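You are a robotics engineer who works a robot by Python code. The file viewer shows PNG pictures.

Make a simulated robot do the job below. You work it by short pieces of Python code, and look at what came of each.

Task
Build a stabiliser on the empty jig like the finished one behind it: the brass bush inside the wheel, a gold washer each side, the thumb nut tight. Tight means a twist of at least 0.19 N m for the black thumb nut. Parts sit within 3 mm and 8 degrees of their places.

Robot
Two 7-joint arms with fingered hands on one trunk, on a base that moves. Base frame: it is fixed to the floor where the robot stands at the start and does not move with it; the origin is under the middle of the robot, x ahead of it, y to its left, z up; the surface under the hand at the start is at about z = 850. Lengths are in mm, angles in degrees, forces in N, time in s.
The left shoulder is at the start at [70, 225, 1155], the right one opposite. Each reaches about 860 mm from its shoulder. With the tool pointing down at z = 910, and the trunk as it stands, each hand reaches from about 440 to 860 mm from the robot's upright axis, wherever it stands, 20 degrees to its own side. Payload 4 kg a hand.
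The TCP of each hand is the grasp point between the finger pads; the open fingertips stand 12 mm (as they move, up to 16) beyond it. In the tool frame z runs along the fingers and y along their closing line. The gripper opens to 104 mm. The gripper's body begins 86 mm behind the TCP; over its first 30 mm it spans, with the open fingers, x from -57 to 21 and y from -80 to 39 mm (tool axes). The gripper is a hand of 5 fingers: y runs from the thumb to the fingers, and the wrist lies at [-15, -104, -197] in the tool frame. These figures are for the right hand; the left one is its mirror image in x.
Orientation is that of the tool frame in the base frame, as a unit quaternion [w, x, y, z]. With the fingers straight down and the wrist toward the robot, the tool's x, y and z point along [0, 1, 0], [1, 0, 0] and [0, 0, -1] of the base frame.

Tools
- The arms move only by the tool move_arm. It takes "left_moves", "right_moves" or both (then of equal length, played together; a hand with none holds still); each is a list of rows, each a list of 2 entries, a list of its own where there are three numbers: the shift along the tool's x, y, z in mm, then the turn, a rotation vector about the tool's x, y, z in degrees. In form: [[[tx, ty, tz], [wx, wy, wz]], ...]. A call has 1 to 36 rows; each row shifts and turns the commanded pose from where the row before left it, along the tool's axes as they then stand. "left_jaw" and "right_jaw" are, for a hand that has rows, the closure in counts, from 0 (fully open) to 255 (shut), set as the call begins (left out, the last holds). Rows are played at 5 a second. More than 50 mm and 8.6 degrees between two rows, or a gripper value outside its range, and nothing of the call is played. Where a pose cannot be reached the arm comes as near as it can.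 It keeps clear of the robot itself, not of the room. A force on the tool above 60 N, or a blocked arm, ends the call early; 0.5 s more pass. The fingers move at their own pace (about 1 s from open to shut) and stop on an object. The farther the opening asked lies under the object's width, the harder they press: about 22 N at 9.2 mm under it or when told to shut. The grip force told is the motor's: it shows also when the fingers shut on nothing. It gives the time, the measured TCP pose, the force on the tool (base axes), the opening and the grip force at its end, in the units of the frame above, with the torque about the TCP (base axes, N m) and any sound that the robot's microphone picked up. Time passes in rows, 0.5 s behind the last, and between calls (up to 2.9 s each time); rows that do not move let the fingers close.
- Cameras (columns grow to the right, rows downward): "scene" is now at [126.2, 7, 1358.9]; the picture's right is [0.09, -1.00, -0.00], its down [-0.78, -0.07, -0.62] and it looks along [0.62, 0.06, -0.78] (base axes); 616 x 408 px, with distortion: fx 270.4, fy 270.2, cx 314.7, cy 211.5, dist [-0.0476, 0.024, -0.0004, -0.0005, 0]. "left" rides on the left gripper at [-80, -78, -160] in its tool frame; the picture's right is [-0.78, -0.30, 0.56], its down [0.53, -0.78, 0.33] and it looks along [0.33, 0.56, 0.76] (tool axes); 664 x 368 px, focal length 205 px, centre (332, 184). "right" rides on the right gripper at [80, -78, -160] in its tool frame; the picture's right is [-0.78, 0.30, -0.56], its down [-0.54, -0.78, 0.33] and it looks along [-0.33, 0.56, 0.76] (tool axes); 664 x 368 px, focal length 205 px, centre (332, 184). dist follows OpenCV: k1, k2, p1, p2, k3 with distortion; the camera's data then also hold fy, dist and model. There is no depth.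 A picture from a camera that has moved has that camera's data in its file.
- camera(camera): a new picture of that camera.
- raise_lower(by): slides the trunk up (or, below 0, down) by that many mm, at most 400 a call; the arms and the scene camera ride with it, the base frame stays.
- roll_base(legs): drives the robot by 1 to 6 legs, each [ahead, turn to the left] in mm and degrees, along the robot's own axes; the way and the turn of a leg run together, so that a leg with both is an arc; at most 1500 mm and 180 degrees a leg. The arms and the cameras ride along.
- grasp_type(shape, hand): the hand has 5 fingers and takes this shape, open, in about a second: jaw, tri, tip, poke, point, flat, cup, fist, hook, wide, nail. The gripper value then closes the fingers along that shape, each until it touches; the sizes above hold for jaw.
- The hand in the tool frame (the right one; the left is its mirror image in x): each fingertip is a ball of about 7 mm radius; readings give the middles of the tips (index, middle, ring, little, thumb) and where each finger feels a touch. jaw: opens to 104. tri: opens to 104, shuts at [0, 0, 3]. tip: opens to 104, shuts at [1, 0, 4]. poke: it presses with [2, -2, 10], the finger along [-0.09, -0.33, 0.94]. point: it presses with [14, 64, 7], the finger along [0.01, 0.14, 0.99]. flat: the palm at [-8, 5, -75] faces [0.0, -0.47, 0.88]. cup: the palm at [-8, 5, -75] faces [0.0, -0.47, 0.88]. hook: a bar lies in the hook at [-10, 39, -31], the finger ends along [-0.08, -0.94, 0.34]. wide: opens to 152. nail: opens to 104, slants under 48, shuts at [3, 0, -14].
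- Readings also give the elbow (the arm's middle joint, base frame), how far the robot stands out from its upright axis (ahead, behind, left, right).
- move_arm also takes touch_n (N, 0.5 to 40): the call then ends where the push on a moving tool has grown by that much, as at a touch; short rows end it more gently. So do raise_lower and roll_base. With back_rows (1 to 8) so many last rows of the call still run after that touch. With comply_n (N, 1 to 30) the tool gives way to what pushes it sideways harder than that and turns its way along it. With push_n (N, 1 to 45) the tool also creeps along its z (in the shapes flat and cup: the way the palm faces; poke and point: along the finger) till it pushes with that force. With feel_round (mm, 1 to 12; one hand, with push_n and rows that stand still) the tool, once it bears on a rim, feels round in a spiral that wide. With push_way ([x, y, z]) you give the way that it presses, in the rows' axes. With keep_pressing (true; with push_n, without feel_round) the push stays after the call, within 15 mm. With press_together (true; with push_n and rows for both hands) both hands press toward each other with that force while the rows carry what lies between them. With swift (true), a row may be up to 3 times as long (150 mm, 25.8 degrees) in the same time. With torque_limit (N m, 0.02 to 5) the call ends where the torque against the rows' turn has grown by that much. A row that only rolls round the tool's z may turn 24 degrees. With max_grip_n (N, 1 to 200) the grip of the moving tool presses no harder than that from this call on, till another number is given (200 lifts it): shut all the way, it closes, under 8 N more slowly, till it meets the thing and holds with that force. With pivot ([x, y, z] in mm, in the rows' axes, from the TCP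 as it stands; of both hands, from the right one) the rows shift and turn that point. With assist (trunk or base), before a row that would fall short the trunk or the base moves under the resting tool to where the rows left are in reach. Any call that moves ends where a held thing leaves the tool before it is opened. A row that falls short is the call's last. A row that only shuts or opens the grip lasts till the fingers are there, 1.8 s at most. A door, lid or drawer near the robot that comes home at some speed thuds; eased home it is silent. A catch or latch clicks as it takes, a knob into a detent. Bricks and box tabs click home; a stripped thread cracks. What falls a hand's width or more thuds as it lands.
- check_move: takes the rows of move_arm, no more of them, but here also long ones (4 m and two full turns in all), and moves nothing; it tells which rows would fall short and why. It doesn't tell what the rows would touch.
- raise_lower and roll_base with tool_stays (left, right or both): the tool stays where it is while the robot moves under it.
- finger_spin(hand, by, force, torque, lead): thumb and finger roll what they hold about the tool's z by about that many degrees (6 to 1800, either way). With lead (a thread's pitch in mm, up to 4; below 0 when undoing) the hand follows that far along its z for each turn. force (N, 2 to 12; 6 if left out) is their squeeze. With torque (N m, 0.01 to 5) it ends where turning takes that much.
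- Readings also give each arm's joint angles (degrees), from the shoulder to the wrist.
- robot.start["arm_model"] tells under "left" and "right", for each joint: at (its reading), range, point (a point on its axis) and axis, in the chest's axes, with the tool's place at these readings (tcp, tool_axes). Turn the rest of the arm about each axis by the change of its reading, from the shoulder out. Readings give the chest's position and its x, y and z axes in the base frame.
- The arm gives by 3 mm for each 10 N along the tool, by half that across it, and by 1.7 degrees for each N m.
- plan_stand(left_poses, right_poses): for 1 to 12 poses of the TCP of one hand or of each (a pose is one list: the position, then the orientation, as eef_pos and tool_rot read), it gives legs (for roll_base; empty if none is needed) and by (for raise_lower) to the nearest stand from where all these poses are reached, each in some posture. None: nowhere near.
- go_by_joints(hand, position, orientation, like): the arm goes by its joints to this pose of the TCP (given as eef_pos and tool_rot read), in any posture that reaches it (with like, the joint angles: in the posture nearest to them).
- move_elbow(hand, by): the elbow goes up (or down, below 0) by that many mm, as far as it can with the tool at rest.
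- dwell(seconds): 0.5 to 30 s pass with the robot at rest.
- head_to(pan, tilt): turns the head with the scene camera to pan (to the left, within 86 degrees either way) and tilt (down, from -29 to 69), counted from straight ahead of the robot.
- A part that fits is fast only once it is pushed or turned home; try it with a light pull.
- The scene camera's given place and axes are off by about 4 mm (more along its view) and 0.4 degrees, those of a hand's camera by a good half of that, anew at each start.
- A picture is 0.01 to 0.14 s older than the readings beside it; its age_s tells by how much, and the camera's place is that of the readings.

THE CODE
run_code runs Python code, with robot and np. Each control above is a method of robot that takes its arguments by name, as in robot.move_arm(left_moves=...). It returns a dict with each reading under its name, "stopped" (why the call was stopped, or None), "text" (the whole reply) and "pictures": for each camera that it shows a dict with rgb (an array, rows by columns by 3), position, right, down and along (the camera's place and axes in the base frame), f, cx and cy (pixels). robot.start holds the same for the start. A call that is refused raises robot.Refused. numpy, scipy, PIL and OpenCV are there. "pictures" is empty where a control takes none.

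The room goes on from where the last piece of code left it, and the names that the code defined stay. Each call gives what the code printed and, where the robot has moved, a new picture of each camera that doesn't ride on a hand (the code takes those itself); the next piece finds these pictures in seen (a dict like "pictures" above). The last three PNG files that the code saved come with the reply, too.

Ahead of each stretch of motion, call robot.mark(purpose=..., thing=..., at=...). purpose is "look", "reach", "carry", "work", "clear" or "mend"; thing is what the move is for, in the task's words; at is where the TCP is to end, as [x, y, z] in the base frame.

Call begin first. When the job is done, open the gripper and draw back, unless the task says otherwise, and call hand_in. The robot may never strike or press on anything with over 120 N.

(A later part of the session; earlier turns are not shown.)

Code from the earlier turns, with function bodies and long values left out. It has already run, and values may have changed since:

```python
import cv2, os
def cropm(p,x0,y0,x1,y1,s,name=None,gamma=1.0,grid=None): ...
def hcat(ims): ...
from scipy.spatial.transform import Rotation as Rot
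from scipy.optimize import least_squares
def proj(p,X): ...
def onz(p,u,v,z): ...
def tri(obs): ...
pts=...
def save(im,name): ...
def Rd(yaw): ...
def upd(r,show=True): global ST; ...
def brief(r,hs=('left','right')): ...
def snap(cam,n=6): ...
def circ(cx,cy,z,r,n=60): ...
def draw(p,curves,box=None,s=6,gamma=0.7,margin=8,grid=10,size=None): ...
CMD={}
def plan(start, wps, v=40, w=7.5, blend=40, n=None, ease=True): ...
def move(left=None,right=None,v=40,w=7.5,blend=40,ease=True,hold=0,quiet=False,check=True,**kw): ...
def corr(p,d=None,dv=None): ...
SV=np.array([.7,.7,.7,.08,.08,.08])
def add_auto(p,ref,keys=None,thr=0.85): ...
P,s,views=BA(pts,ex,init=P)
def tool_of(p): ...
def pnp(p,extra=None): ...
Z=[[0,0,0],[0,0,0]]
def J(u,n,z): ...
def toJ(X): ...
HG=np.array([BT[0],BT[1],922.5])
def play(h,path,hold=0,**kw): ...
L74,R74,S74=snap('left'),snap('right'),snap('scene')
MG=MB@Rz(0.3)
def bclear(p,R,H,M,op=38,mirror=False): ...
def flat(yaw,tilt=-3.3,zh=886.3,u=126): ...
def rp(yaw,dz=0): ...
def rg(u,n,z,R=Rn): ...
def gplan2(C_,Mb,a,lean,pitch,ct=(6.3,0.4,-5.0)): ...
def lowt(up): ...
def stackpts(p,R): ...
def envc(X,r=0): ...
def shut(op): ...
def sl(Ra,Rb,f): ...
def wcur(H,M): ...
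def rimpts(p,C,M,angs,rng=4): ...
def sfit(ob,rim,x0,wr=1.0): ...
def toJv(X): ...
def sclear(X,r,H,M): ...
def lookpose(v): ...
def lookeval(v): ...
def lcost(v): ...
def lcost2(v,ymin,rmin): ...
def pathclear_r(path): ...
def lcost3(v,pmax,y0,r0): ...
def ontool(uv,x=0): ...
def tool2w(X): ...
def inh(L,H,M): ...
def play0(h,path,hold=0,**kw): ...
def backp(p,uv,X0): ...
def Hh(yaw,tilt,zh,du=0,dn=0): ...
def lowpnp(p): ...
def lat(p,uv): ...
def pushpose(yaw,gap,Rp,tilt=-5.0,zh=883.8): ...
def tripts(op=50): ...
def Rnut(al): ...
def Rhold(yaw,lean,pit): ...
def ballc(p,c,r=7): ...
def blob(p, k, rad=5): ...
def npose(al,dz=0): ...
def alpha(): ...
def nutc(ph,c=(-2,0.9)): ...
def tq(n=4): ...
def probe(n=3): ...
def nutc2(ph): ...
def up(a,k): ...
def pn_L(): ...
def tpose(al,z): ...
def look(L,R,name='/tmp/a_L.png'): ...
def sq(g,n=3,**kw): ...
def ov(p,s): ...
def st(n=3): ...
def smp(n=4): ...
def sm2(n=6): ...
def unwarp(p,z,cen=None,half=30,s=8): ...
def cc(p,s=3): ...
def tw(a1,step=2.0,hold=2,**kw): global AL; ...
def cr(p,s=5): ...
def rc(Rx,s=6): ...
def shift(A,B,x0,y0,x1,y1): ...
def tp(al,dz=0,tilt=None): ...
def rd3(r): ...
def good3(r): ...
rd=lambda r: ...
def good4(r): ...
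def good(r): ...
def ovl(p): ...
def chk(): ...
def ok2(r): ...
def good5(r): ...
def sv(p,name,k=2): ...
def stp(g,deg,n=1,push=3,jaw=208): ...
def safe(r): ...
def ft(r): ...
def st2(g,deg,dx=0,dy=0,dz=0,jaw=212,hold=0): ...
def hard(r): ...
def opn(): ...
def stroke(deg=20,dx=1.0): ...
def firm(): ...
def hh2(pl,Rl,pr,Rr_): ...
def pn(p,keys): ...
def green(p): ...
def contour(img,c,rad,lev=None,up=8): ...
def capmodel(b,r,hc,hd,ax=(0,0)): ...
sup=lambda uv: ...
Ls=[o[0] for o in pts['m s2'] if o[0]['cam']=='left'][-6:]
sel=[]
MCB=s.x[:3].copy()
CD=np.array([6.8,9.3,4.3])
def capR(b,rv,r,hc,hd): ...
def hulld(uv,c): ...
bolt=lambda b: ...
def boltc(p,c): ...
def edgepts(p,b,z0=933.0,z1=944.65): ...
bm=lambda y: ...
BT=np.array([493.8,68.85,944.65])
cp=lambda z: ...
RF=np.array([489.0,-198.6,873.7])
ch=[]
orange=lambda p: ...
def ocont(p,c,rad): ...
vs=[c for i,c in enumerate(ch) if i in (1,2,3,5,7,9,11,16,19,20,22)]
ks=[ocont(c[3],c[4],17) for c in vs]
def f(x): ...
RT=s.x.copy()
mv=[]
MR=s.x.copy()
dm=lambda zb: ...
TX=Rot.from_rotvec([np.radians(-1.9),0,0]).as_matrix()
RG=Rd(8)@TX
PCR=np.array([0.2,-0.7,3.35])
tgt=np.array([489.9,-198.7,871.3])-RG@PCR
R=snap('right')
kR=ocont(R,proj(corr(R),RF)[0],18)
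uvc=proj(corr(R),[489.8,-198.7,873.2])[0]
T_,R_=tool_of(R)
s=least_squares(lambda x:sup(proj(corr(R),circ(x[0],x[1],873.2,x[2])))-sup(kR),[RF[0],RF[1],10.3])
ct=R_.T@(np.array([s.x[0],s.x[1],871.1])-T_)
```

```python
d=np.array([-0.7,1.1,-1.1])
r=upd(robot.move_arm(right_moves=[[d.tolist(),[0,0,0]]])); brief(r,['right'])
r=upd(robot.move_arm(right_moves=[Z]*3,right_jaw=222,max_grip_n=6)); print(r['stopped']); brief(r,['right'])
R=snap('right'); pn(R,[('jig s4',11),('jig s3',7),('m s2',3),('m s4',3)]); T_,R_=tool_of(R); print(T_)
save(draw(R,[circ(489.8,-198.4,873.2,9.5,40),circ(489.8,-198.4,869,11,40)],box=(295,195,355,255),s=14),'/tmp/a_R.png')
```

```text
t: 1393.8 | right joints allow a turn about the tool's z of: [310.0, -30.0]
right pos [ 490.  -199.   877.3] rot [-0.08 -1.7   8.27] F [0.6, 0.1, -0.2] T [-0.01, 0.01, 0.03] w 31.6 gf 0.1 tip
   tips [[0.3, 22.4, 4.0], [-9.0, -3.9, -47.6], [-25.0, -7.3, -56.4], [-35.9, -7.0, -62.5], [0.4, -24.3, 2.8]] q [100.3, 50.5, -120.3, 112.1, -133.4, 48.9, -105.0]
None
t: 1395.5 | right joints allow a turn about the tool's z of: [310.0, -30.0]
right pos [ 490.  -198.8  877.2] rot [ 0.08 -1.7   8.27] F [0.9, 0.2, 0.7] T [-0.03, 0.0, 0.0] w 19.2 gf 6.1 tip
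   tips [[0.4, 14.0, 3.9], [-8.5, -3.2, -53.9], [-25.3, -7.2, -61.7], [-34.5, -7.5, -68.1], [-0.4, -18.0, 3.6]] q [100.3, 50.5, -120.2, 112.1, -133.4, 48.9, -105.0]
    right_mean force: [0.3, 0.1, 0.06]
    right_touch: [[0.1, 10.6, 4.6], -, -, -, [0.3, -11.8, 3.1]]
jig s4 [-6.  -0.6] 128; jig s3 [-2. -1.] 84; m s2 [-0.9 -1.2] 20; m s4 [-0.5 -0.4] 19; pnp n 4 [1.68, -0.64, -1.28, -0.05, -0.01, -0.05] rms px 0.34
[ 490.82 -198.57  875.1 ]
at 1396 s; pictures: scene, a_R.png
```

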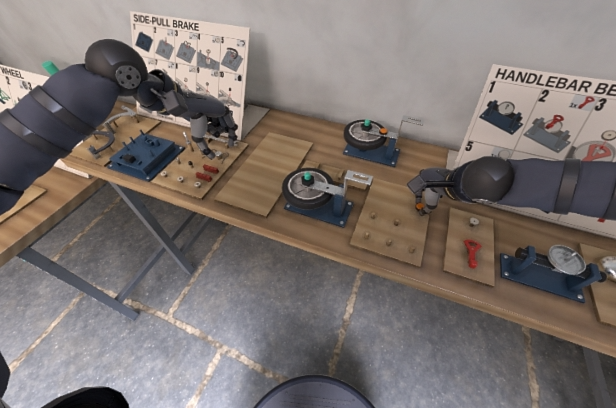

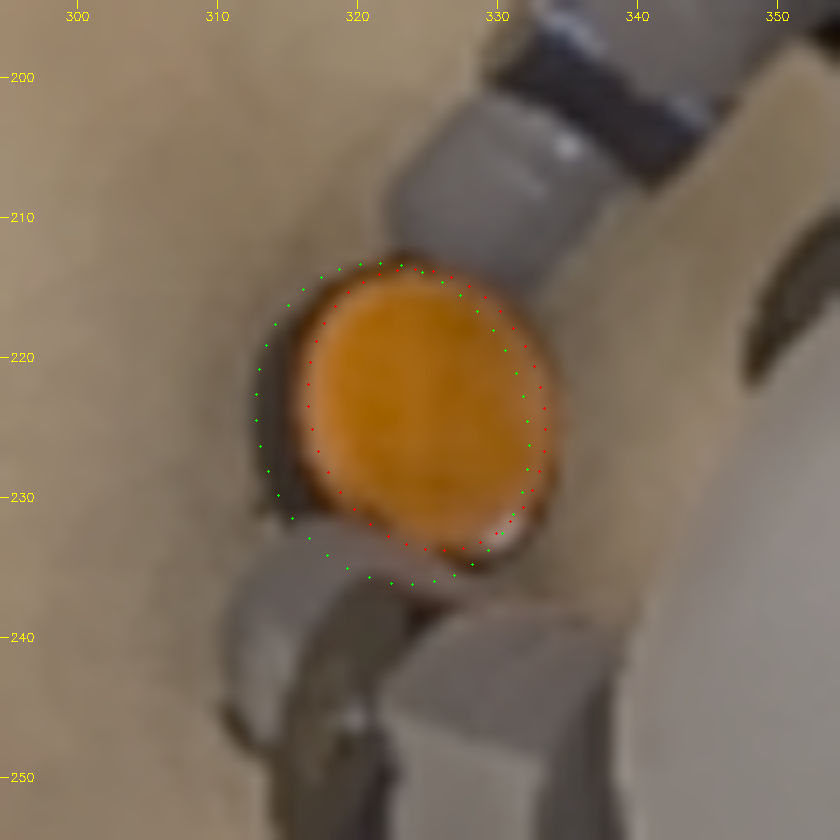

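```python
CMD['right']=(T_.copy(),R_.copy())
RP=Rd(14)@TX
H2=J(47.6,0.8,925.5); dt=R_.T@(np.array([489.8,-198.4,869.0])-T_); print('disc bottom centre in tool',dt)
tgt=H2+[0,0,17]-RP@dt; print(H2,tgt)
W=[(T_+[0,0,62],R_),(np.array([490,-150,1010.]),Rd(9)@TX),(np.array([484,0,1014.]),Rd(13)@TX),(tgt+[0,0,42],RP),(tgt,RP)]
path=[(T_+[0,0,3],R_)]+plan((T_+[0,0,3],R_),W,30,7,24)
def rcl(b):
    X=np.array([b[0]+b[1]@dt,b[0]+b[1]@(dt+[0,0,11])]); return round(float(sclear(X,np.array([11.5,3]),HG,MG)),1)
for b in path: print(b[0].round(),min(bclear(*b,HG,MG,op=22).values()),rcl(b),end='; ')
assert min(min(bclear(*b,HG,MG,op=22).values()) for b in path)>10
robot.mark(purpose='carry',thing='orange reflector',at=[float(v) for v in tgt])
r=play('right',path)
R=snap('right'); L=snap('left')
c=proj(corr(R),H2+[0,0,10])[0].astype(int); cl=proj(corr(L),H2+[0,0,10])[0].astype(int); print(c,cl)
save(hcat([cropm(R,c[0]-35,c[1]-35,c[0]+35,c[1]+35,10,gamma=0.7,grid=10),cropm(L,cl[0]-29,cl[1]-29,cl[0]+29,cl[1]+29,12,gamma=0.7,grid=10)]),'/tmp/a_R.png'); sv(R,'/tmp/r.png'); sv(L,'/tmp/l.png')
```

```text
disc bottom centre in tool [ 0.33 -1.17  6.06]
[480.36  22.13 925.5 ] [481.38  22.05 948.6 ]
[ 491. -199.  878.] 75.6 154.2; [ 491. -199.  881.] 77.6 152.1; [ 491. -199.  891.] 84.0 146.3; [ 491. -199.  908.] 95.6 137.5; [ 491. -196.  931.] 112.2 125.9; [ 491. -186.  956.] 108.0 108.4; [ 490. -169.  981.] 93.5 89.9; [ 490. -151. 1002.] 79.0 74.3; [ 489. -126. 1011.] 58.3 53.8; [ 488.  -96. 1011.] 34.9 31.8; [ 487.  -67. 1012.] 23.6 22.2; [ 485.  -37. 1013.] 24.4 17.5; [ 484.   -9. 1012.] 23.0 17.4; [482.  13. 998.] 20.9 23.5; [482.  21. 978.] 21.1 27.7; [481.  22. 962.] 18.2 19.4; [481.  22. 952.] 17.8 9.3; [481.  22. 949.] 15.9 6.0; stopped: None
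t: 1399.6 | right joints allow a turn about the tool's z of: [310.0, -40.0]
right pos [480.5  20.7 952.2] rot [ 0.57 -2.03 13.74] F [0.3, -0.3, -0.1] T [0.01, 0.01, 0.0] w 19.2 gf 6.1 tip
   tips [[0.4, 14.0, 3.9], [-8.3, -2.3, -59.5], [-25.2, -5.6, -66.0], [-37.4, -5.2, -69.9], [-0.4, -18.0, 3.6]] q [106.0, 18.0, -112.0, 104.2, -120.6, 60.4, -94.1]
    right_touch: [[-0.3, 9.6, 3.7], -, -, -, [-0.1, -12.1, 3.5]]
   meas-cmd [-0.88 -1.35  3.6 ]
[318 225] [477  57]
at 1400 s; pictures: scene, a_R.png, r.png, l.png
```

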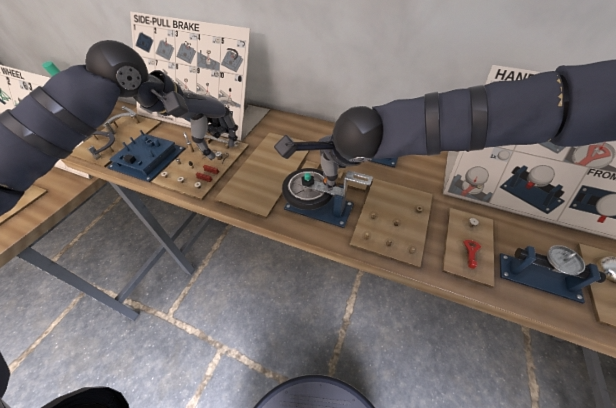

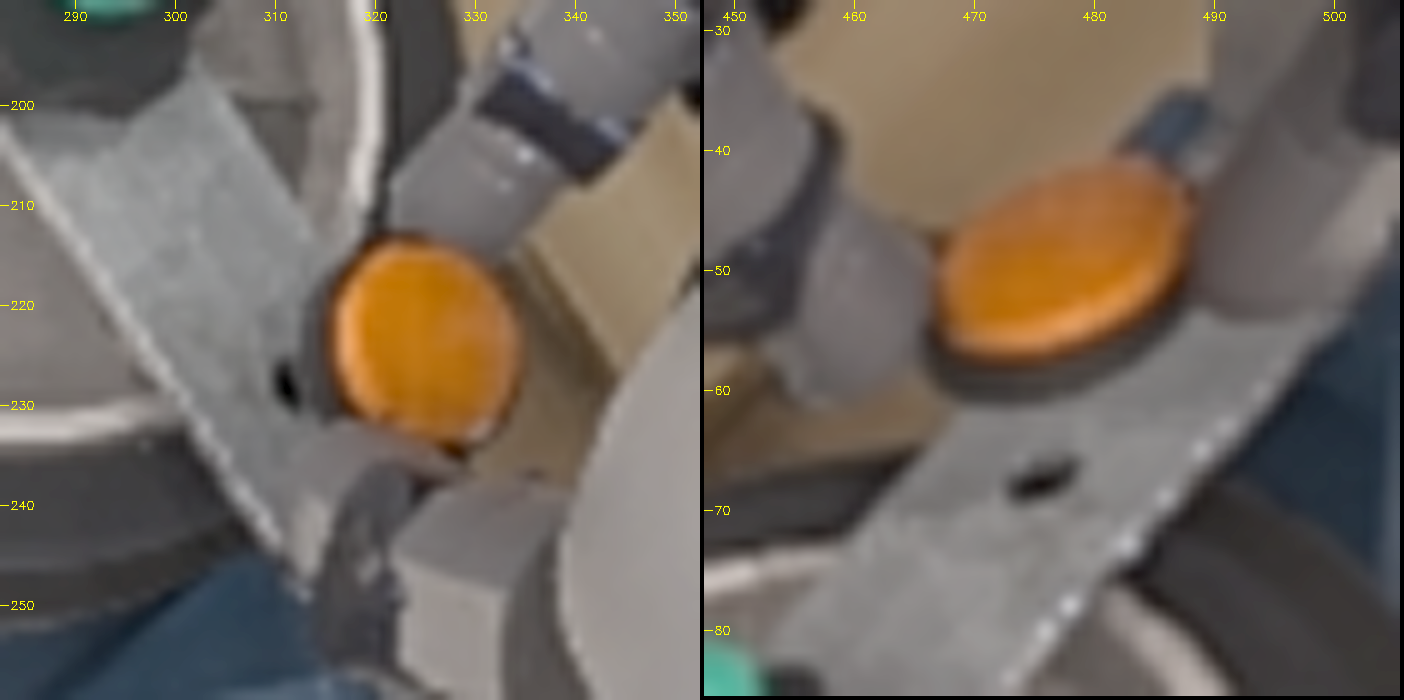

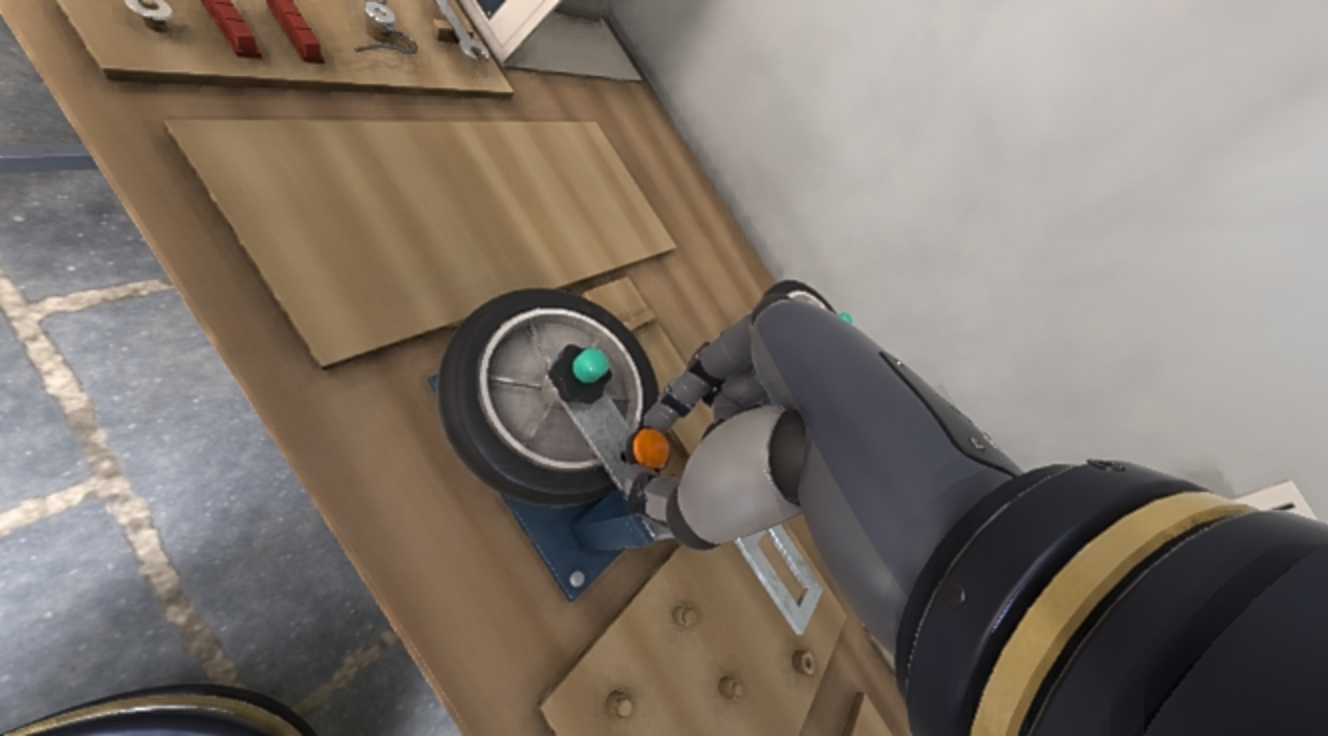

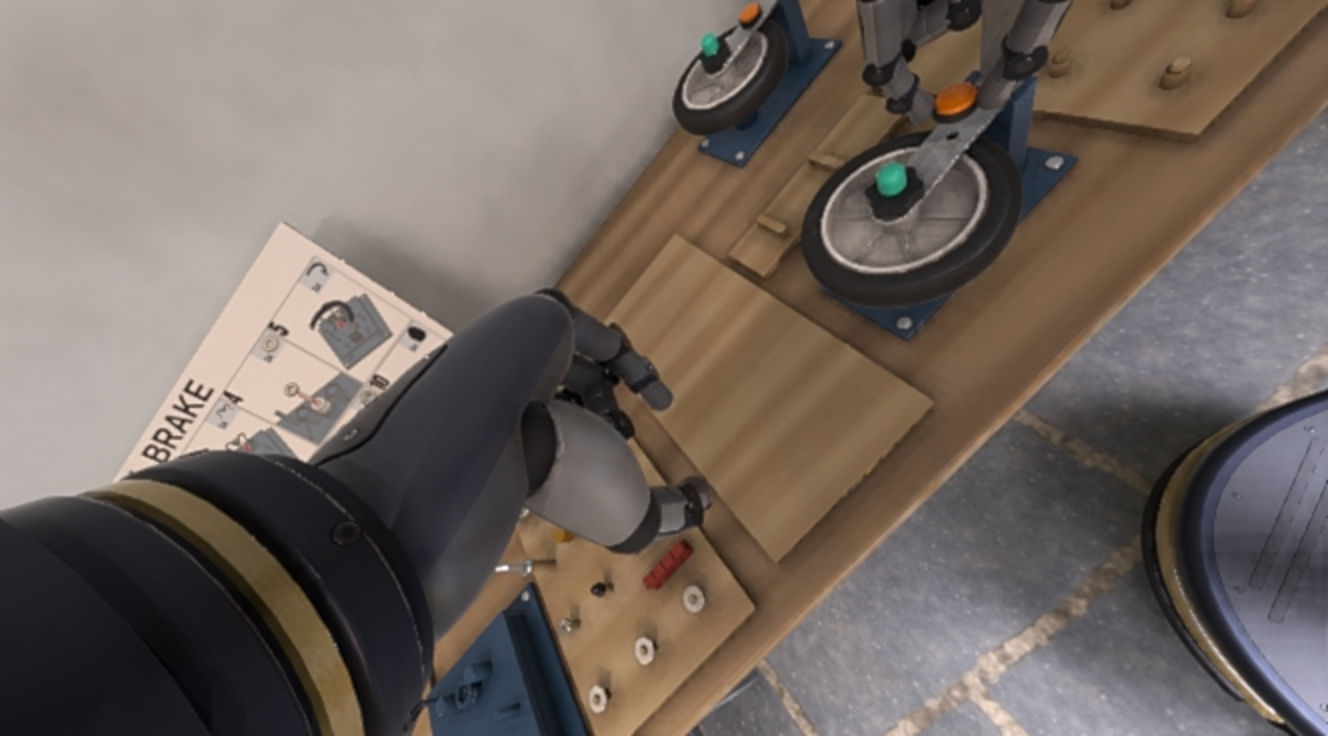

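```python
pn(R,[('jig s4',6)]); pn(L,[('jig s4',5),('jig s2',5),('m s2',3)]); T_,R_=tool_of(R); print('tool',T_,CMD['right'][0])
def dark(p,c,rad=5):
    g=-p['rgb'].astype(float).mean(2); k=contour(g,c,rad); m=cv2.moments(k.astype(np.float32)); return m['m10']/m['m00'],m['m01']/m['m00']
obs=[]
for p in [o[0] for o in pts['jig s4']][-14:]:
    q=corr(p); uv=proj(q,H2)[0]
    if p['cam']=='scene' or not(8<uv[0]<655 and 8<uv[1]<360): continue
    w=p['rgb'].astype(float).mean(2)[int(uv[1])-5:int(uv[1])+6,int(uv[0])-5:int(uv[0])+6]
    ring=np.r_[w[0],w[-1],w[:,0],w[:,-1]]
    if ring.min()<95 or w.min()>70: continue
    u,v=dark(p,uv); obs.append((q,u,v)); print(p['cam'],np.round([u,v],1),toJ(onz(q,u,v,925.5)).round(2))
HX,res=tri(obs); print(HX,toJ(HX),res)
kR=ocont(R,[325,223],18)[::3]; kL=ocont(L,[477,49],16)[::3]
vR=kR[~((kR[:,1]>229)&(kR[:,0]<329))]
def disc(x,r): return circ(0,0,0,r,72)@Rot.from_rotvec(np.radians([x[3],x[4],0])).as_matrix().T+x[:3]
f=lambda x:np.r_[hulld(proj(corr(R),disc(x,x[5])),vR),hulld(proj(corr(L),disc(x,x[6])),kL)]
s=least_squares(f,[*(T_+R_@(dt-[0,0,4.2])),0,0,9.3,9.5],loss='soft_l1',f_scale=0.3,x_scale=[1,1,1,5,5,1,1]); x=s.x; print(x.round(2),np.sqrt(np.mean(s.fun**2)),'in tool',R_.T@(x[:3]-T_))
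save(hcat([draw(R,[disc(x,x[5])[::2],circ(HX[0],HX[1],925.5,2.5,16)],box=(300,200,345,245),s=15),draw(L,[disc(x,x[6])[::2],circ(HX[0],HX[1],925.5,2.5,16)],box=(455,32,500,77),s=15)]),'/tmp/a_R.png')
```

```text
jig s4 [0.3 0.1] 42; pnp n 1 [-0.09, 0.21, -0.09, 0.01, 0.01, 0.0] rms px 0.04
jig s4 [-1.1  0.8] 37; jig s2 [-0.9  0.8] 33; m s2 [-0.6  0.4] 14; pnp n 3 [-0.4, -0.93, 0.02, -0.03, 0.04, -0.02] rms px 0.11
tool [480.18  22.08 950.64] [481.38  22.05 948.6 ]
right [325.5 270.3] [ 46.01  -1.47 925.5 ]
right [333.2 267.6] [ 45.7   -1.11 925.5 ]
left [475.7  67.7] [ 44.56  -0.77 925.5 ]
[480.59  22.57 921.96] [ 47.12   0.89 921.96] [[0.2, -0.3], [0.0, 0.1], [0.3, 0.2]]
[479.63  22.2  947.16  -1.29  -6.46   8.72   8.33] 0.16226120908472602 in tool [ 0.22 -0.64  3.46]
at 1400 s; pictures: a_R.png
```

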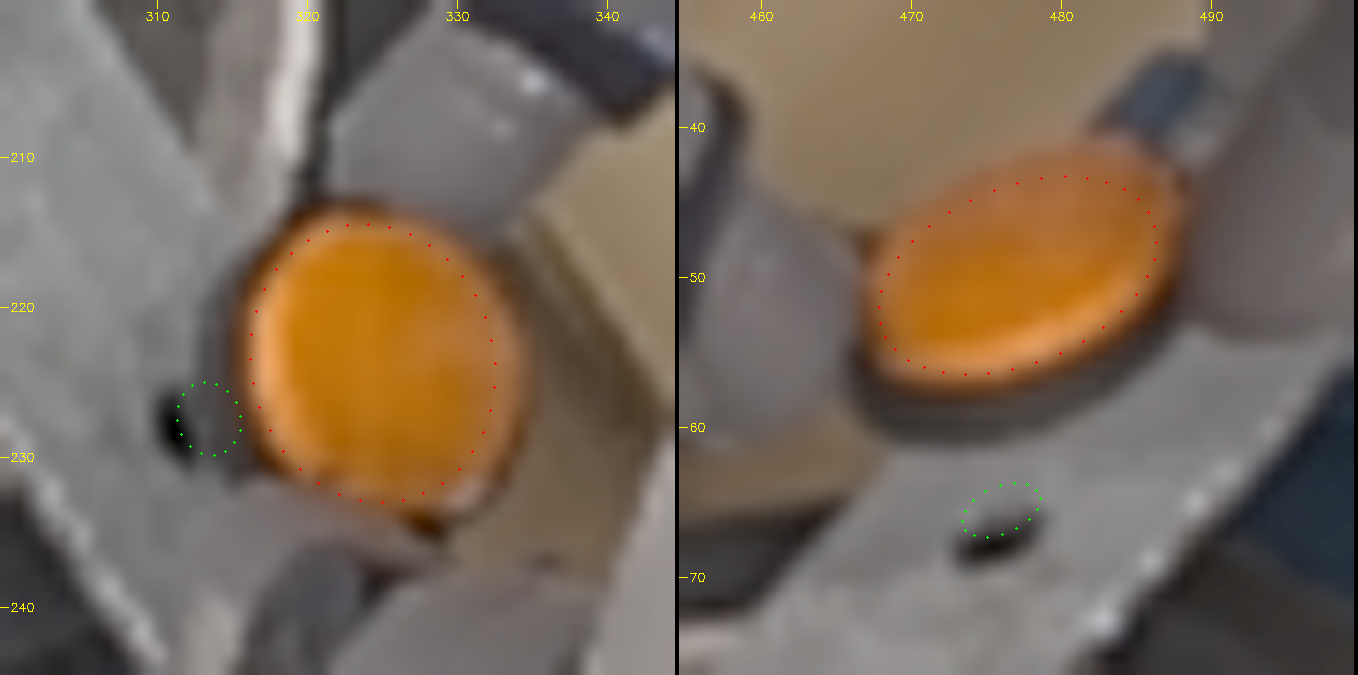

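```python
print({k:np.round(P[k],1).tolist() for k in ['m br corner','m br top','m s2','m s3','m s4','jig s2','jig s3','jig s4','socket','br top c','br hole1']}); print(HG,MG)
S=snap('scene'); add_auto(S,S74,keys=['jig s2','jig s4','jig s3'],thr=0.8); pnp(S)
# model frame
um=(MR[:2]-MCB[:2]); um/=np.linalg.norm(um); print('model U az',np.degrees(np.arctan2(um[1],um[0])))
um3=np.array([*((P['m s4'][:2]-P['m s2'][:2])/np.linalg.norm(P['m s4'][:2]-P['m s2'][:2])),0]); print('from screws',np.degrees(np.arctan2(um3[1],um3[0])))
nm3=np.array([-um3[1],um3[0],0]); MM=np.array([um3,nm3,[0,0,1]]).T
def line(a,b,n=14): return np.linspace(a,b,n)
def brk(H,M):
    seg=[([10,-12,0],[88,-12,0]),([10,12,0],[88,12,0]),([88,-12,0],[88,-12,55]),([88,12,0],[88,12,55]),([88,-12,55],[140.5,-12,55]),([88,12,55],[140.5,12,55]),([140.5,-12,55],[140.5,12,55]),([88,-12,55],[88,12,55])]
    return np.vstack([H+line(np.array(a,float),np.array(b,float))@M.T for a,b in seg])
HM=np.array([MCB[0],MCB[1],922.5])
Lq=Ls[-2]
Rm=[o[0] for o in pts['m s2'] if o[0]['cam']=='right'][-3]
save(hcat([draw(Rm,[brk(HM,MM),circ(MR[0],MR[1],MR[2],9.5,20)],size=800,margin=14),draw(Lq,[brk(HM,MM)[:40],circ(MR[0],MR[1],MR[2],9.5,20)],size=800,margin=14)]),'/tmp/a_M.png')
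Rc=obs[0][0]
save(hcat([draw([o[0] for o in pts['jig s4'] if o[0]['cam']=='right'][-7],[brk(HG,MG)],size=800),draw(L,[brk(HG,MG)[:40]],size=800)]),'/tmp/a_J.png')
c=proj(corr(R),[489.6,-198.6,868])[0].astype(int); c2_=proj(corr(S),[489.6,-198.6,868])[0].astype(int)
cs_=[circ(489.6,-198.6,869,5.5,16),circ(489.6,-198.6,857,5.5,16)]
save(hcat([draw(R,cs_,box=(c[0]-16,c[1]-16,c[0]+16,c[1]+16),s=18),draw(S,cs_,box=(c2_[0]-10,c2_[1]-10,c2_[0]+10,c2_[1]+10),s=28)]),'/tmp/a_H.png')
```

```text
{'m br corner': [680.5, -149.9, 919.5], 'm br top': [664.4, -199.5, 977.9], 'm s2': [695.5, -19.6, 855.8], 'm s3': [717.4, -167.9, 856.0], 'm s4': [657.6, -151.0, 855.9], 'jig s2': [474.8, 116.3, 855.9], 'jig s3': [496.8, -32.2, 855.9], 'jig s4': [436.9, -15.3, 856.0], 'socket': [492.8, 68.0, 887.9], 'br top c': [582.1, -62.1, 925.1], 'br hole1': [608.8, 76.1, 869.3]}
[492.75  68.1  922.5 ] [[-0.27  0.96  0.  ]
 [-0.96 -0.27  0.  ]
 [ 0.    0.    1.  ]]
jig s2 0.95 [0.  0.2 0. ]; jig s4 0.98 [-0.2 -0.2  0. ]; jig s3 0.99 [-0.2  0.2  0. ]; 
pnp n 3 [0.04, -0.01, 0.0, -0.0, -0.01, -0.0] rms px 0.06
model U az -105.63031530821014
from screws -106.05870764854473
at 1400 s; pictures: a_M.png, a_J.png, a_H.png
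```

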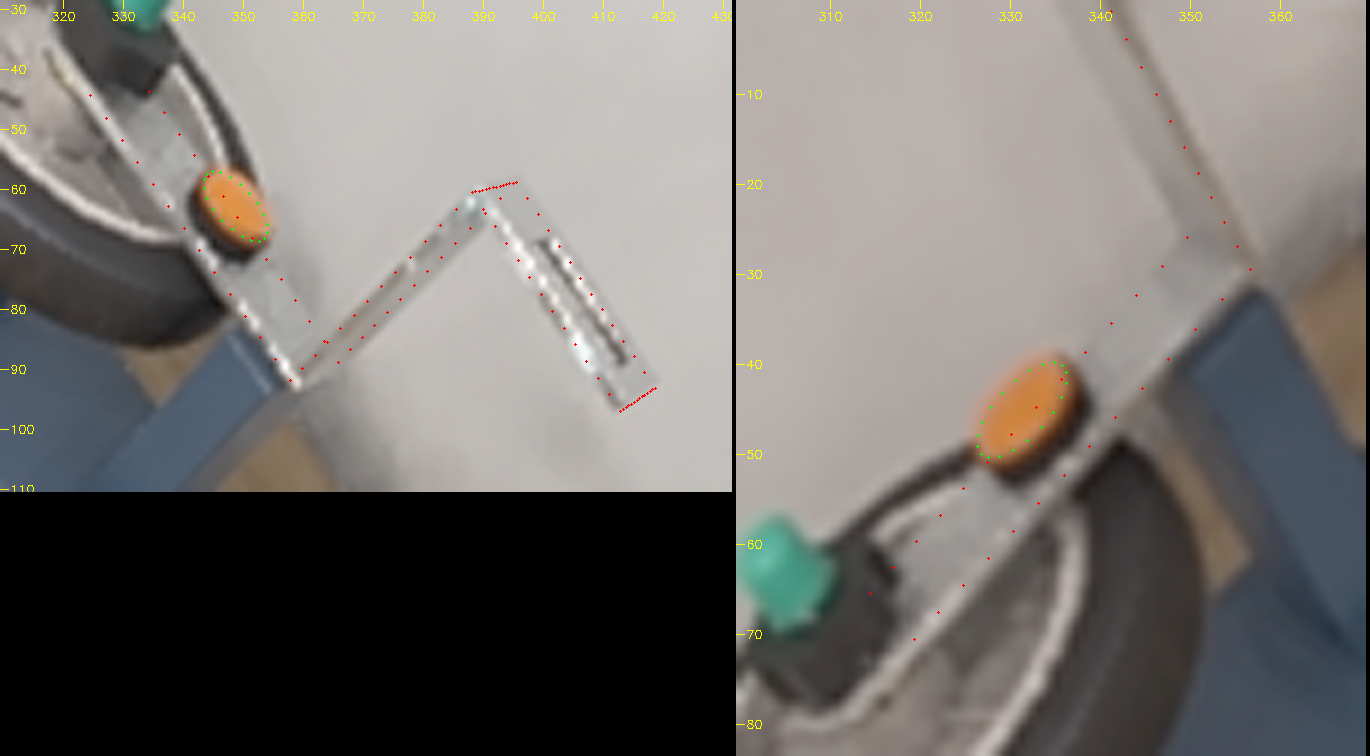

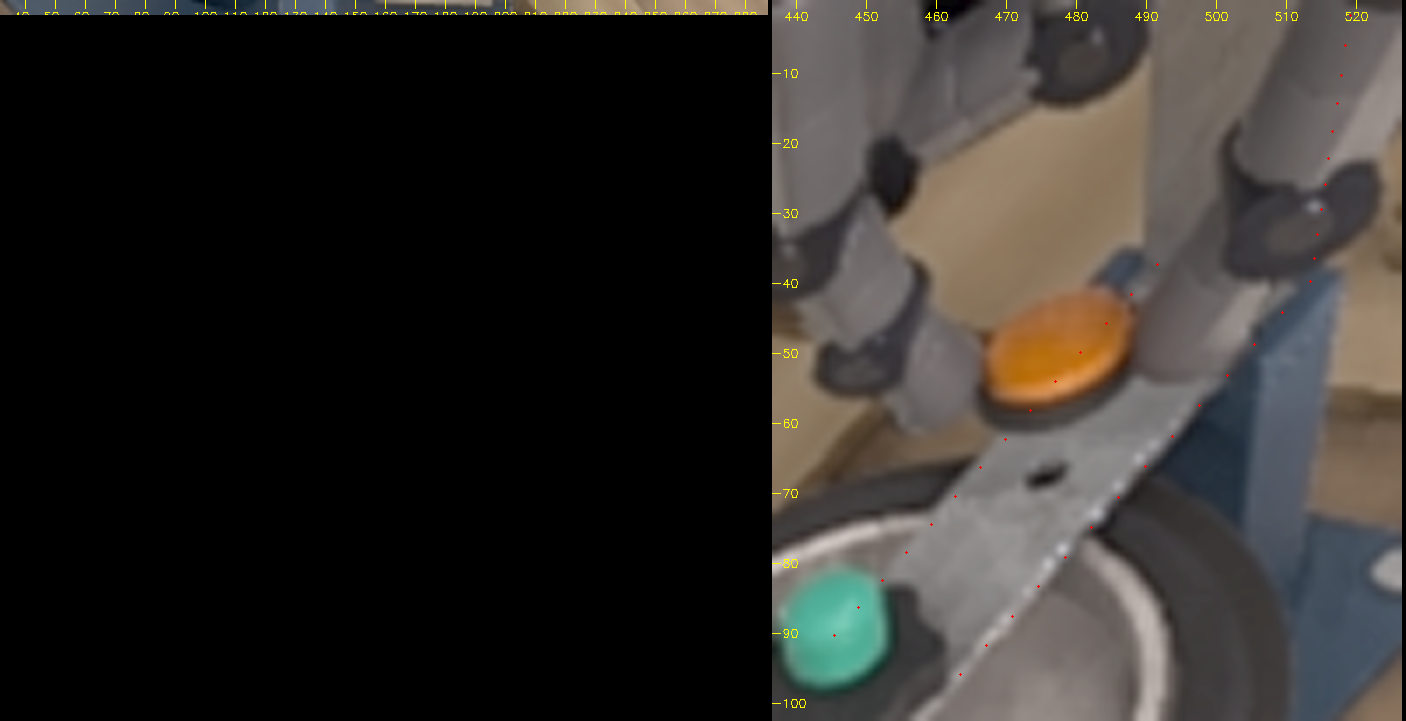

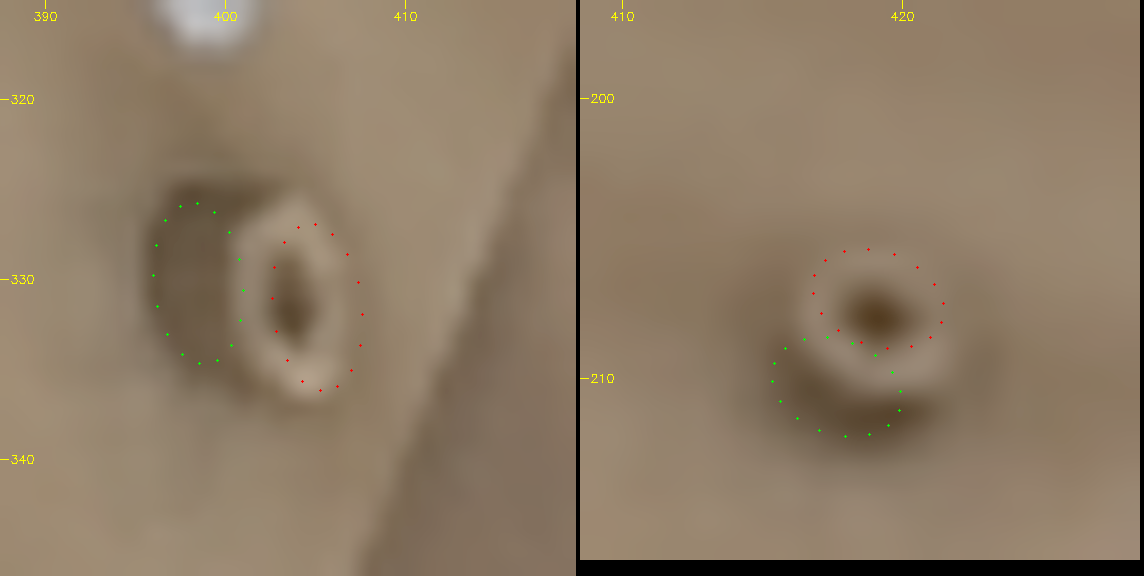

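```python
HX=np.array([480.6,22.55,922.5])
def dfit(R,L,z0):
    T1,R1=tool_of(R); X0=T1+R1@[0.25,-0.8,2.9]
    kR=ocont(R,[325,223],18)[::3]; vR=kR[~((kR[:,1]>229)&(kR[:,0]<329))]
    c=proj(corr(L),X0)[0]; a=L['rgb'].astype(float); kL=contour((a[...,0]-a[...,2])*(a[...,0]>a[...,1]+25),c,17,lev=62)[::3]
    dk=lambda x,r:circ(x[0],x[1],x[2],r,72)
    s=least_squares(lambda x:np.r_[hulld(proj(corr(R),dk(x,x[3])),vR),hulld(proj(corr(L),dk(x,x[4])),kL)],[*X0,9,9.5],loss='soft_l1',f_scale=0.3)
    print('disc',s.x.round(2),round(float(np.sqrt(np.mean(s.fun**2))),2),'by tool',X0.round(2)); return s.x
x=dfit(R,L,947)
dlt=np.array([HX[0]-x[0],HX[1]-x[1],938.0-x[2]]); print(dlt)
CMD['right']=(T_.copy(),R_.copy()); R2=Rot.from_rotvec(np.radians([-0.4,0.2,0])).as_matrix()@R_
path=[(T_+dlt*[1,1,0.3],R2),(T_+dlt*[1,1,0.75],R2),(T_+dlt,R2)]
print(bclear(T_+dlt-[0,0,9],R2,HG,MG,op=30))
robot.mark(purpose='carry',thing='orange reflector',at=[float(v) for v in T_+dlt-[0,0,8.5]])
r=play('right',path,touch_n=3)
R=snap('right'); L=snap('left'); pn(R,[('jig s4',6)]); pn(L,[('jig s4',5),('jig s2',5),('m s2',3)]); T_,R_=tool_of(R); print('tool',T_,CMD['right'][0])
x=dfit(R,L,938)
save(hcat([draw(R,[circ(*x[:4],36),circ(*HX,2.5,16)],box=(300,200,345,245),s=15),draw(L,[circ(*x[:3],x[4],36),circ(*HX,2.5,16)],box=(455,36,500,81),s=15)]),'/tmp/a_R.png')
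```

```text
disc [479.09  22.62 948.6    8.9   10.2 ] 0.61 by tool [479.45  22.18 947.71]
[  1.51  -0.07 -10.6 ]
{'upper': 7.5, 'riser': 7.5}
stopped: None
t: 1400.6 | right joints allow a turn about the tool's z of: [150.0, -40.0]
right pos [481.3  21.4 940.8] rot [ 0.16 -1.95 13.81] F [0.4, -0.2, -0.3] T [0.01, 0.0, 0.0] w 17.4 gf 5.9 tip
   tips [[0.4, 14.0, 3.9], [-8.3, -2.3, -59.5], [-25.2, -5.6, -66.0], [-37.4, -5.2, -69.9], [-0.4, -18.2, 3.6]] q [104.9, 17.5, -112.8, 103.5, -121.8, 60.2, -93.8]
    right_touch: [[0.4, 10.6, 4.4], -, -, -, [-0.9, -12.1, 2.6]]
   meas-cmd [-0.39 -0.61  0.76]
jig s4 [-0.6  1. ] 49; pnp n 1 [0.86, 0.05, 0.1, 0.0, -0.03, 0.01] rms px 0.07
jig s4 [-1.2  0.7] 36; jig s2 [-0.9  0.9] 35; m s2 [-0.7  0.3] 13; pnp n 3 [-0.4, -0.97, -0.08, -0.02, 0.04, -0.04] rms px 0.16
tool [482.46  21.55 939.54] [481.69  22.01 940.04]
disc [481.41  21.14 936.84   9.14  10.18] 0.51 by tool [481.73  21.62 936.61]
at 1401 s; pictures: scene, a_R.png
```

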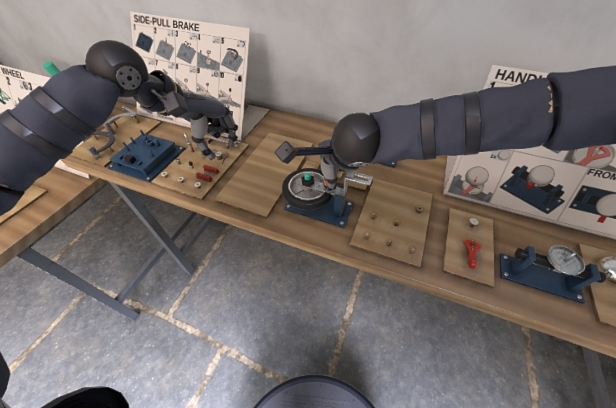

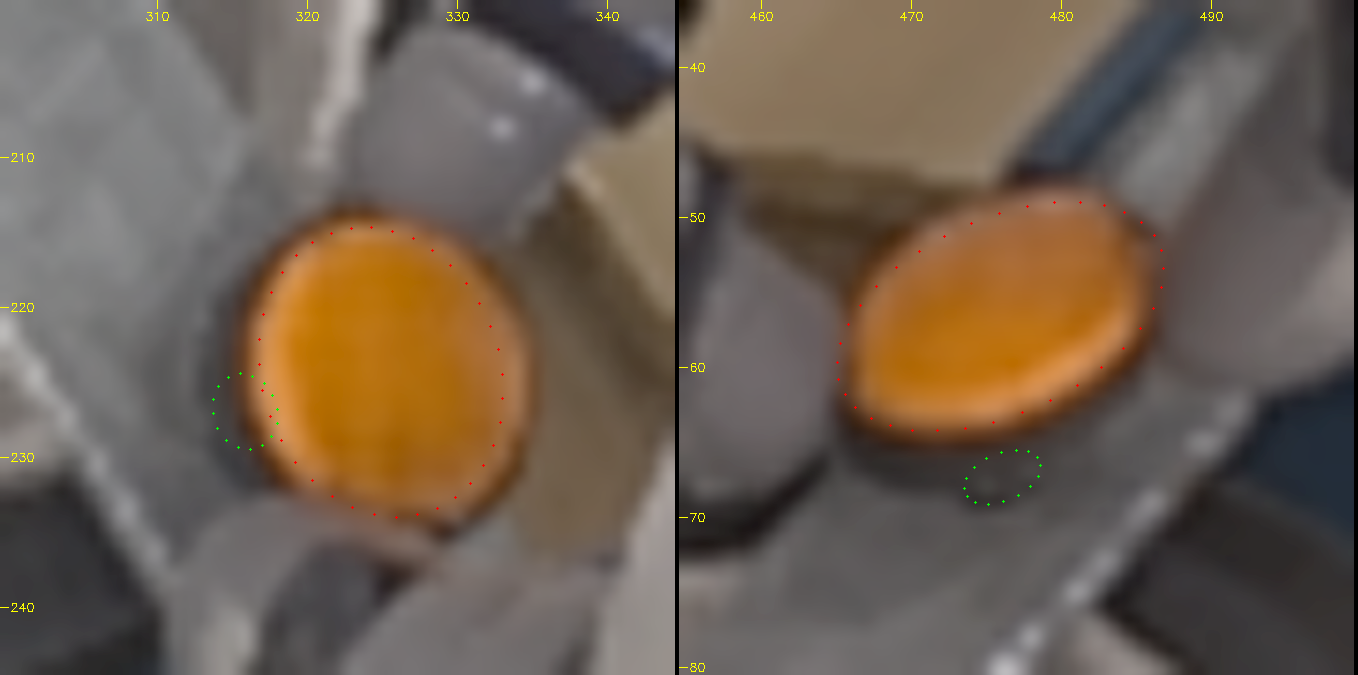

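```python
def capon(p,z=936.8):
    k=contour(green(p),proj(corr(p),[BT[0],BT[1],943])[0],15)
    s=least_squares(lambda y:sup(proj(corr(p),capmodel([y[0],y[1],z],*CD)))-sup(k),BT[:2],loss='soft_l1',f_scale=0.3); return s.x.round(2)
Rprev=[o[0] for o in pts['jig s4'] if o[0]['cam']=='right'][-2]
print('cap by R',capon(R),'Rprev',capon(Rprev),'by L',capon(L),'bolt',BT)
Lprev=[o[0] for o in pts['jig s4'] if o[0]['cam']=='left'][-2]
save(hcat([draw(Rprev,[circ(*HX,2.5,16),brk(HG+[0.9,0.75,0],MG)[:28]],box=(285,195,335,250),s=13),draw(R,[circ(*HX,2.5,16),brk(HG+[0.9,0.75,0],MG)[:28]],box=(285,195,335,250),s=13),draw(Lprev,[circ(*HX,2.5,16),brk(HG+[0.9,0.75,0],MG)[:28]],box=(458,50,498,90),s=14)]),'/tmp/a_R.png')
```

```text
cap by R [493.37  69.11] Rprev [493.27  69.27] by L [493.12  69.31] bolt [493.8   68.85 944.65]
at 1401 s; pictures: a_R.png
```

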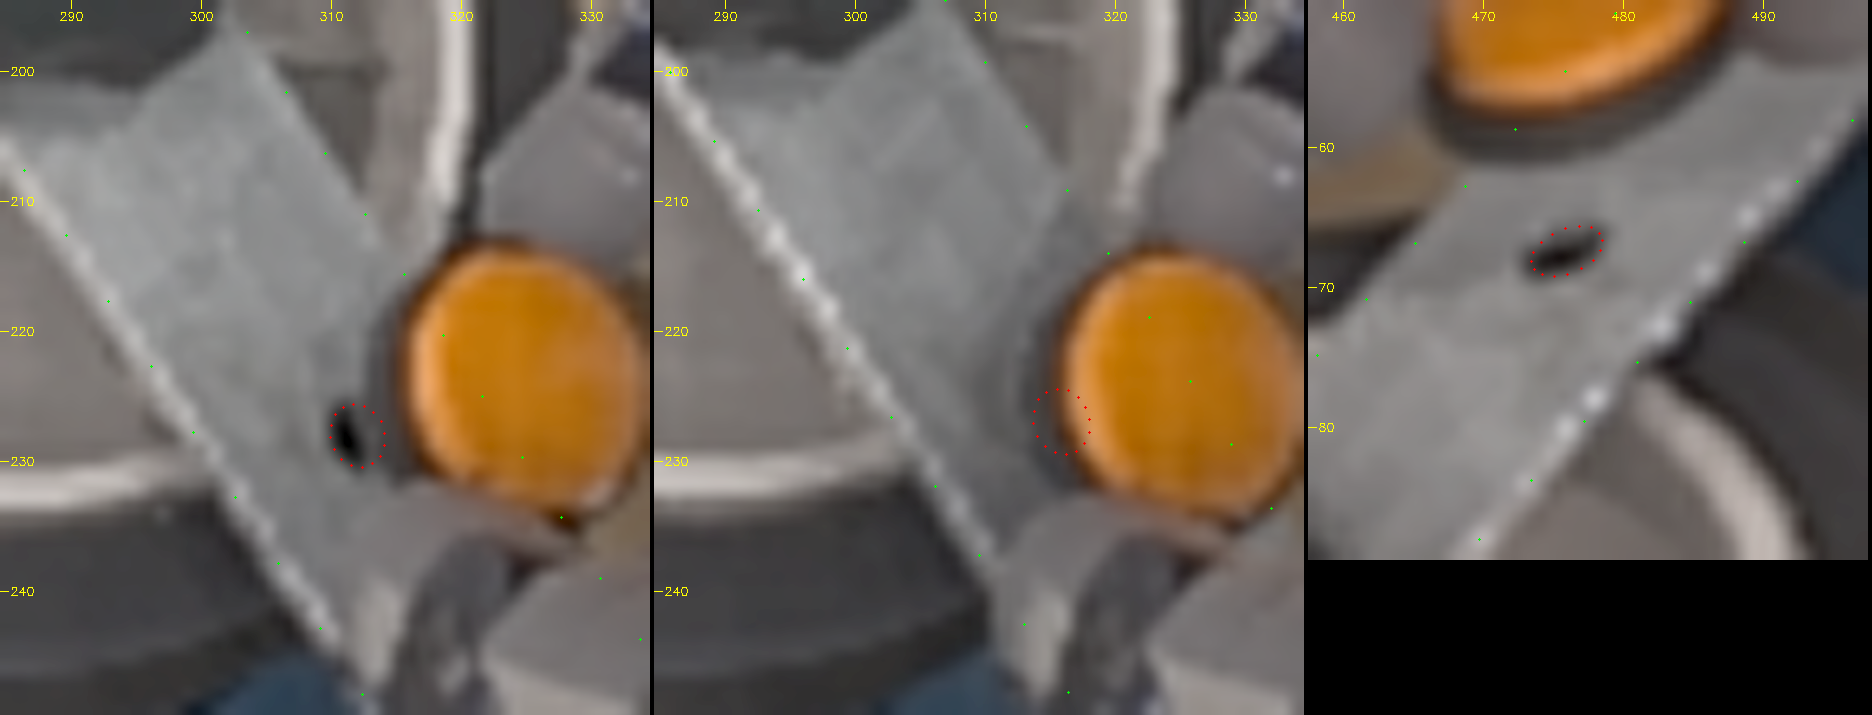

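```python
CMD['right']=(T_.copy(),R_.copy())
dxy=np.array([-0.9,1.1,0])
path=[(T_+dxy+[0,0,-z],R_) for z in (0.3,1.5,3,4.5,6,7.2,8.4)]
r=play('right',path,touch_n=4); print(r.get('heard'))
R=snap('right'); L=snap('left'); pn(R,[('jig s4',6)]); pn(L,[('jig s4',5),('jig s2',5),('m s2',3)]); T_,R_=tool_of(R); print('tool',T_)
x=dfit(R,L,930)
save(hcat([draw(R,[circ(HX[0],HX[1],929.6,9.3,24)],box=(295,195,350,250),s=13),draw(L,[circ(HX[0],HX[1],929.6,10,24)],box=(450,36,505,91),s=13)]),'/tmp/a_R.png')
```

```text
stopped: stopped in row 7 (right hand): the force on the tool changed by as much as was asked; the commanded pose now lies on the row's line, as far along as the tool got
t: 1402.6 | right joints allow a turn about the tool's z of: [310.0, -40.0] | heard: snap | stopped in row 7 (right hand): the force on the tool changed by as much as was asked; the commanded pose now lies on the row's line, as far along as the tool got
right pos [481.   21.1 936.7] rot [ 0.16 -2.28 13.9 ] F [0.2, 0.4, 3.3] T [-0.03, 0.04, 0.01] w 14.6 gf 5.0 tip
   tips [[0.9, 8.8, 3.1], [-9.2, -3.1, -57.3], [-25.1, -5.1, -64.0], [-35.7, -6.2, -69.7], [0.9, -11.6, 2.3]] q [104.4, 17.2, -112.9, 103.4, -122.6, 60.2, -93.2]
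    right_touch: [[0.1, 9.2, 5.9], -, -, -, [0.6, -10.6, 5.9]]
   meas-cmd [0. 0. 0.]
snap
jig s4 [-1.1  0.1] 47; pnp n 1 [0.51, -0.64, 0.31, -0.03, -0.03, 0.0] rms px 0.11
jig s4 [-1.1  0.6] 34; jig s2 [-0.7  0.8] 32; m s2 [-0.6  0.4] 14; pnp n 3 [-0.32, -0.83, 0.01, -0.03, 0.03, -0.04] rms px 0.13
tool [481.64  22.93 935.33]
disc [479.26  26.78 930.56   6.6    7.81] 1.84 by tool [480.91  23.01 932.4 ]
at 1403 s; pictures: scene, a_R.png
```

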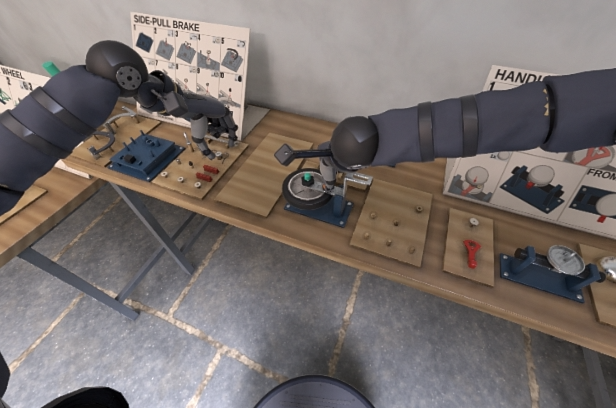

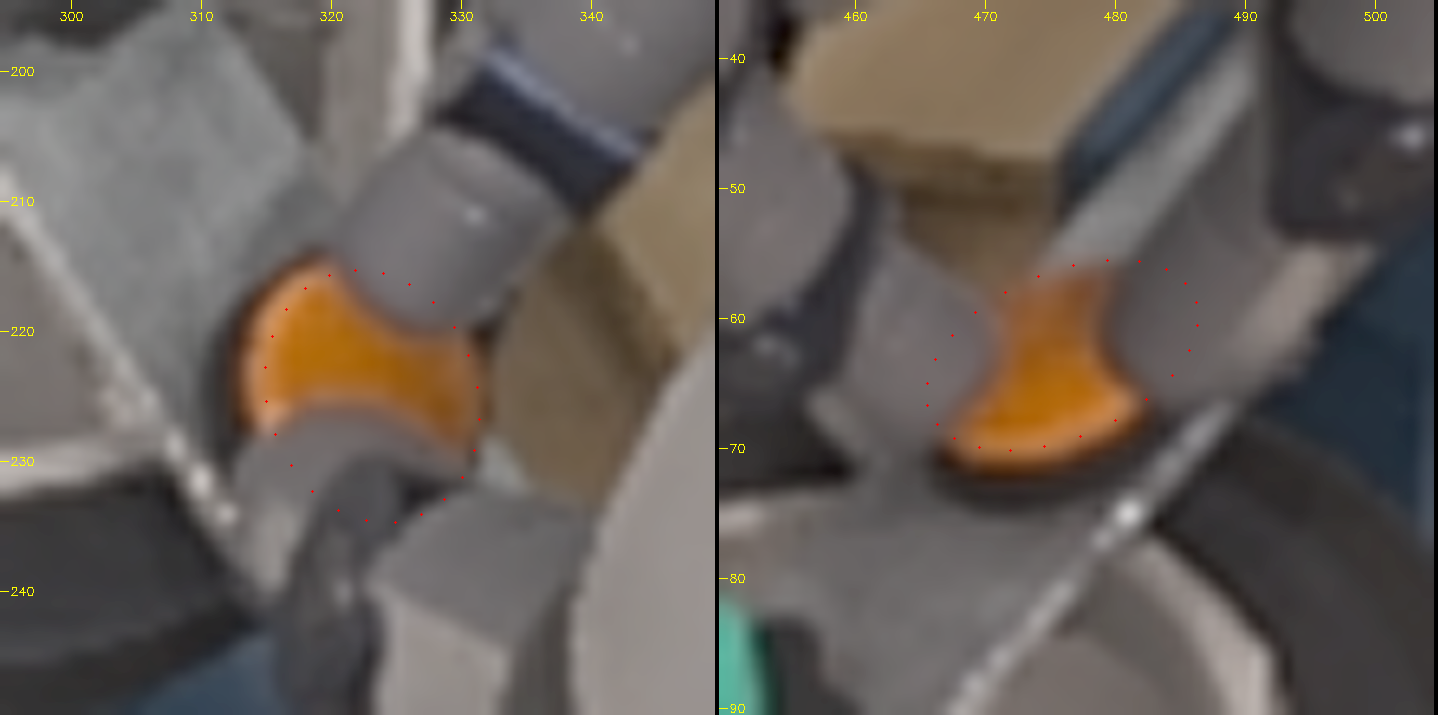

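```python
CMD['right']=(T_.copy(),R_.copy())
up=T_+[2,4,78]
path=[(T_+[0,0,1.0],R_)]+plan((T_+[0,0,1.0],R_),[(up,R_)],24,7)
print([min(bclear(*b,HG,MG,op=31).values()) for b in path])
robot.mark(purpose='clear',thing='orange reflector',at=[float(v) for v in up])
r=play('right',path,right_jaw=182)
R=snap('right'); L=snap('left'); S=snap('scene')
pn(R,[('jig s4',5)]); pn(L,[('jig s4',5),('jig s2',5),('m s2',3)])
sv(R,'/tmp/r.png'); save(cropm(L,325,0,545,175,6,gamma=0.8),'/tmp/l.png')
```

```text
[10.7, 15.0, 19.9, 26.1, 34.5, 39.8]
stopped: None
t: 1404.3 | right joints allow a turn about the tool's z of: [130.0, -40.0]
right pos [ 481.6   26.  1013.9] rot [ 0.16 -2.11 13.81] F [-0.7, 0.5, 0.3] T [-0.02, 0.0, 0.02] w 29.6 gf 0.0 tip
   tips [[0.5, 21.4, 3.5], [-8.9, -3.9, -48.1], [-24.6, -6.8, -54.4], [-35.8, -8.5, -61.9], [-0.5, -22.6, 3.3]] q [111.5, 18.1, -107.5, 102.5, -111.5, 63.7, -100.5]
   meas-cmd [-2.04 -0.93  0.57]
jig s4 [-0.3  0.1] 31; pnp n 1 [0.18, -0.13, 0.07, -0.01, -0.01, 0.0] rms px 0.04
jig s4 [-1.2  0.7] 35; jig s2 [-0.9  0.8] 33; m s2 [-0.6  0.4] 14; pnp n 3 [-0.47, -0.79, 0.05, -0.03, 0.04, -0.03] rms px 0.12
at 1404 s; pictures: scene, r.png, l.png
```

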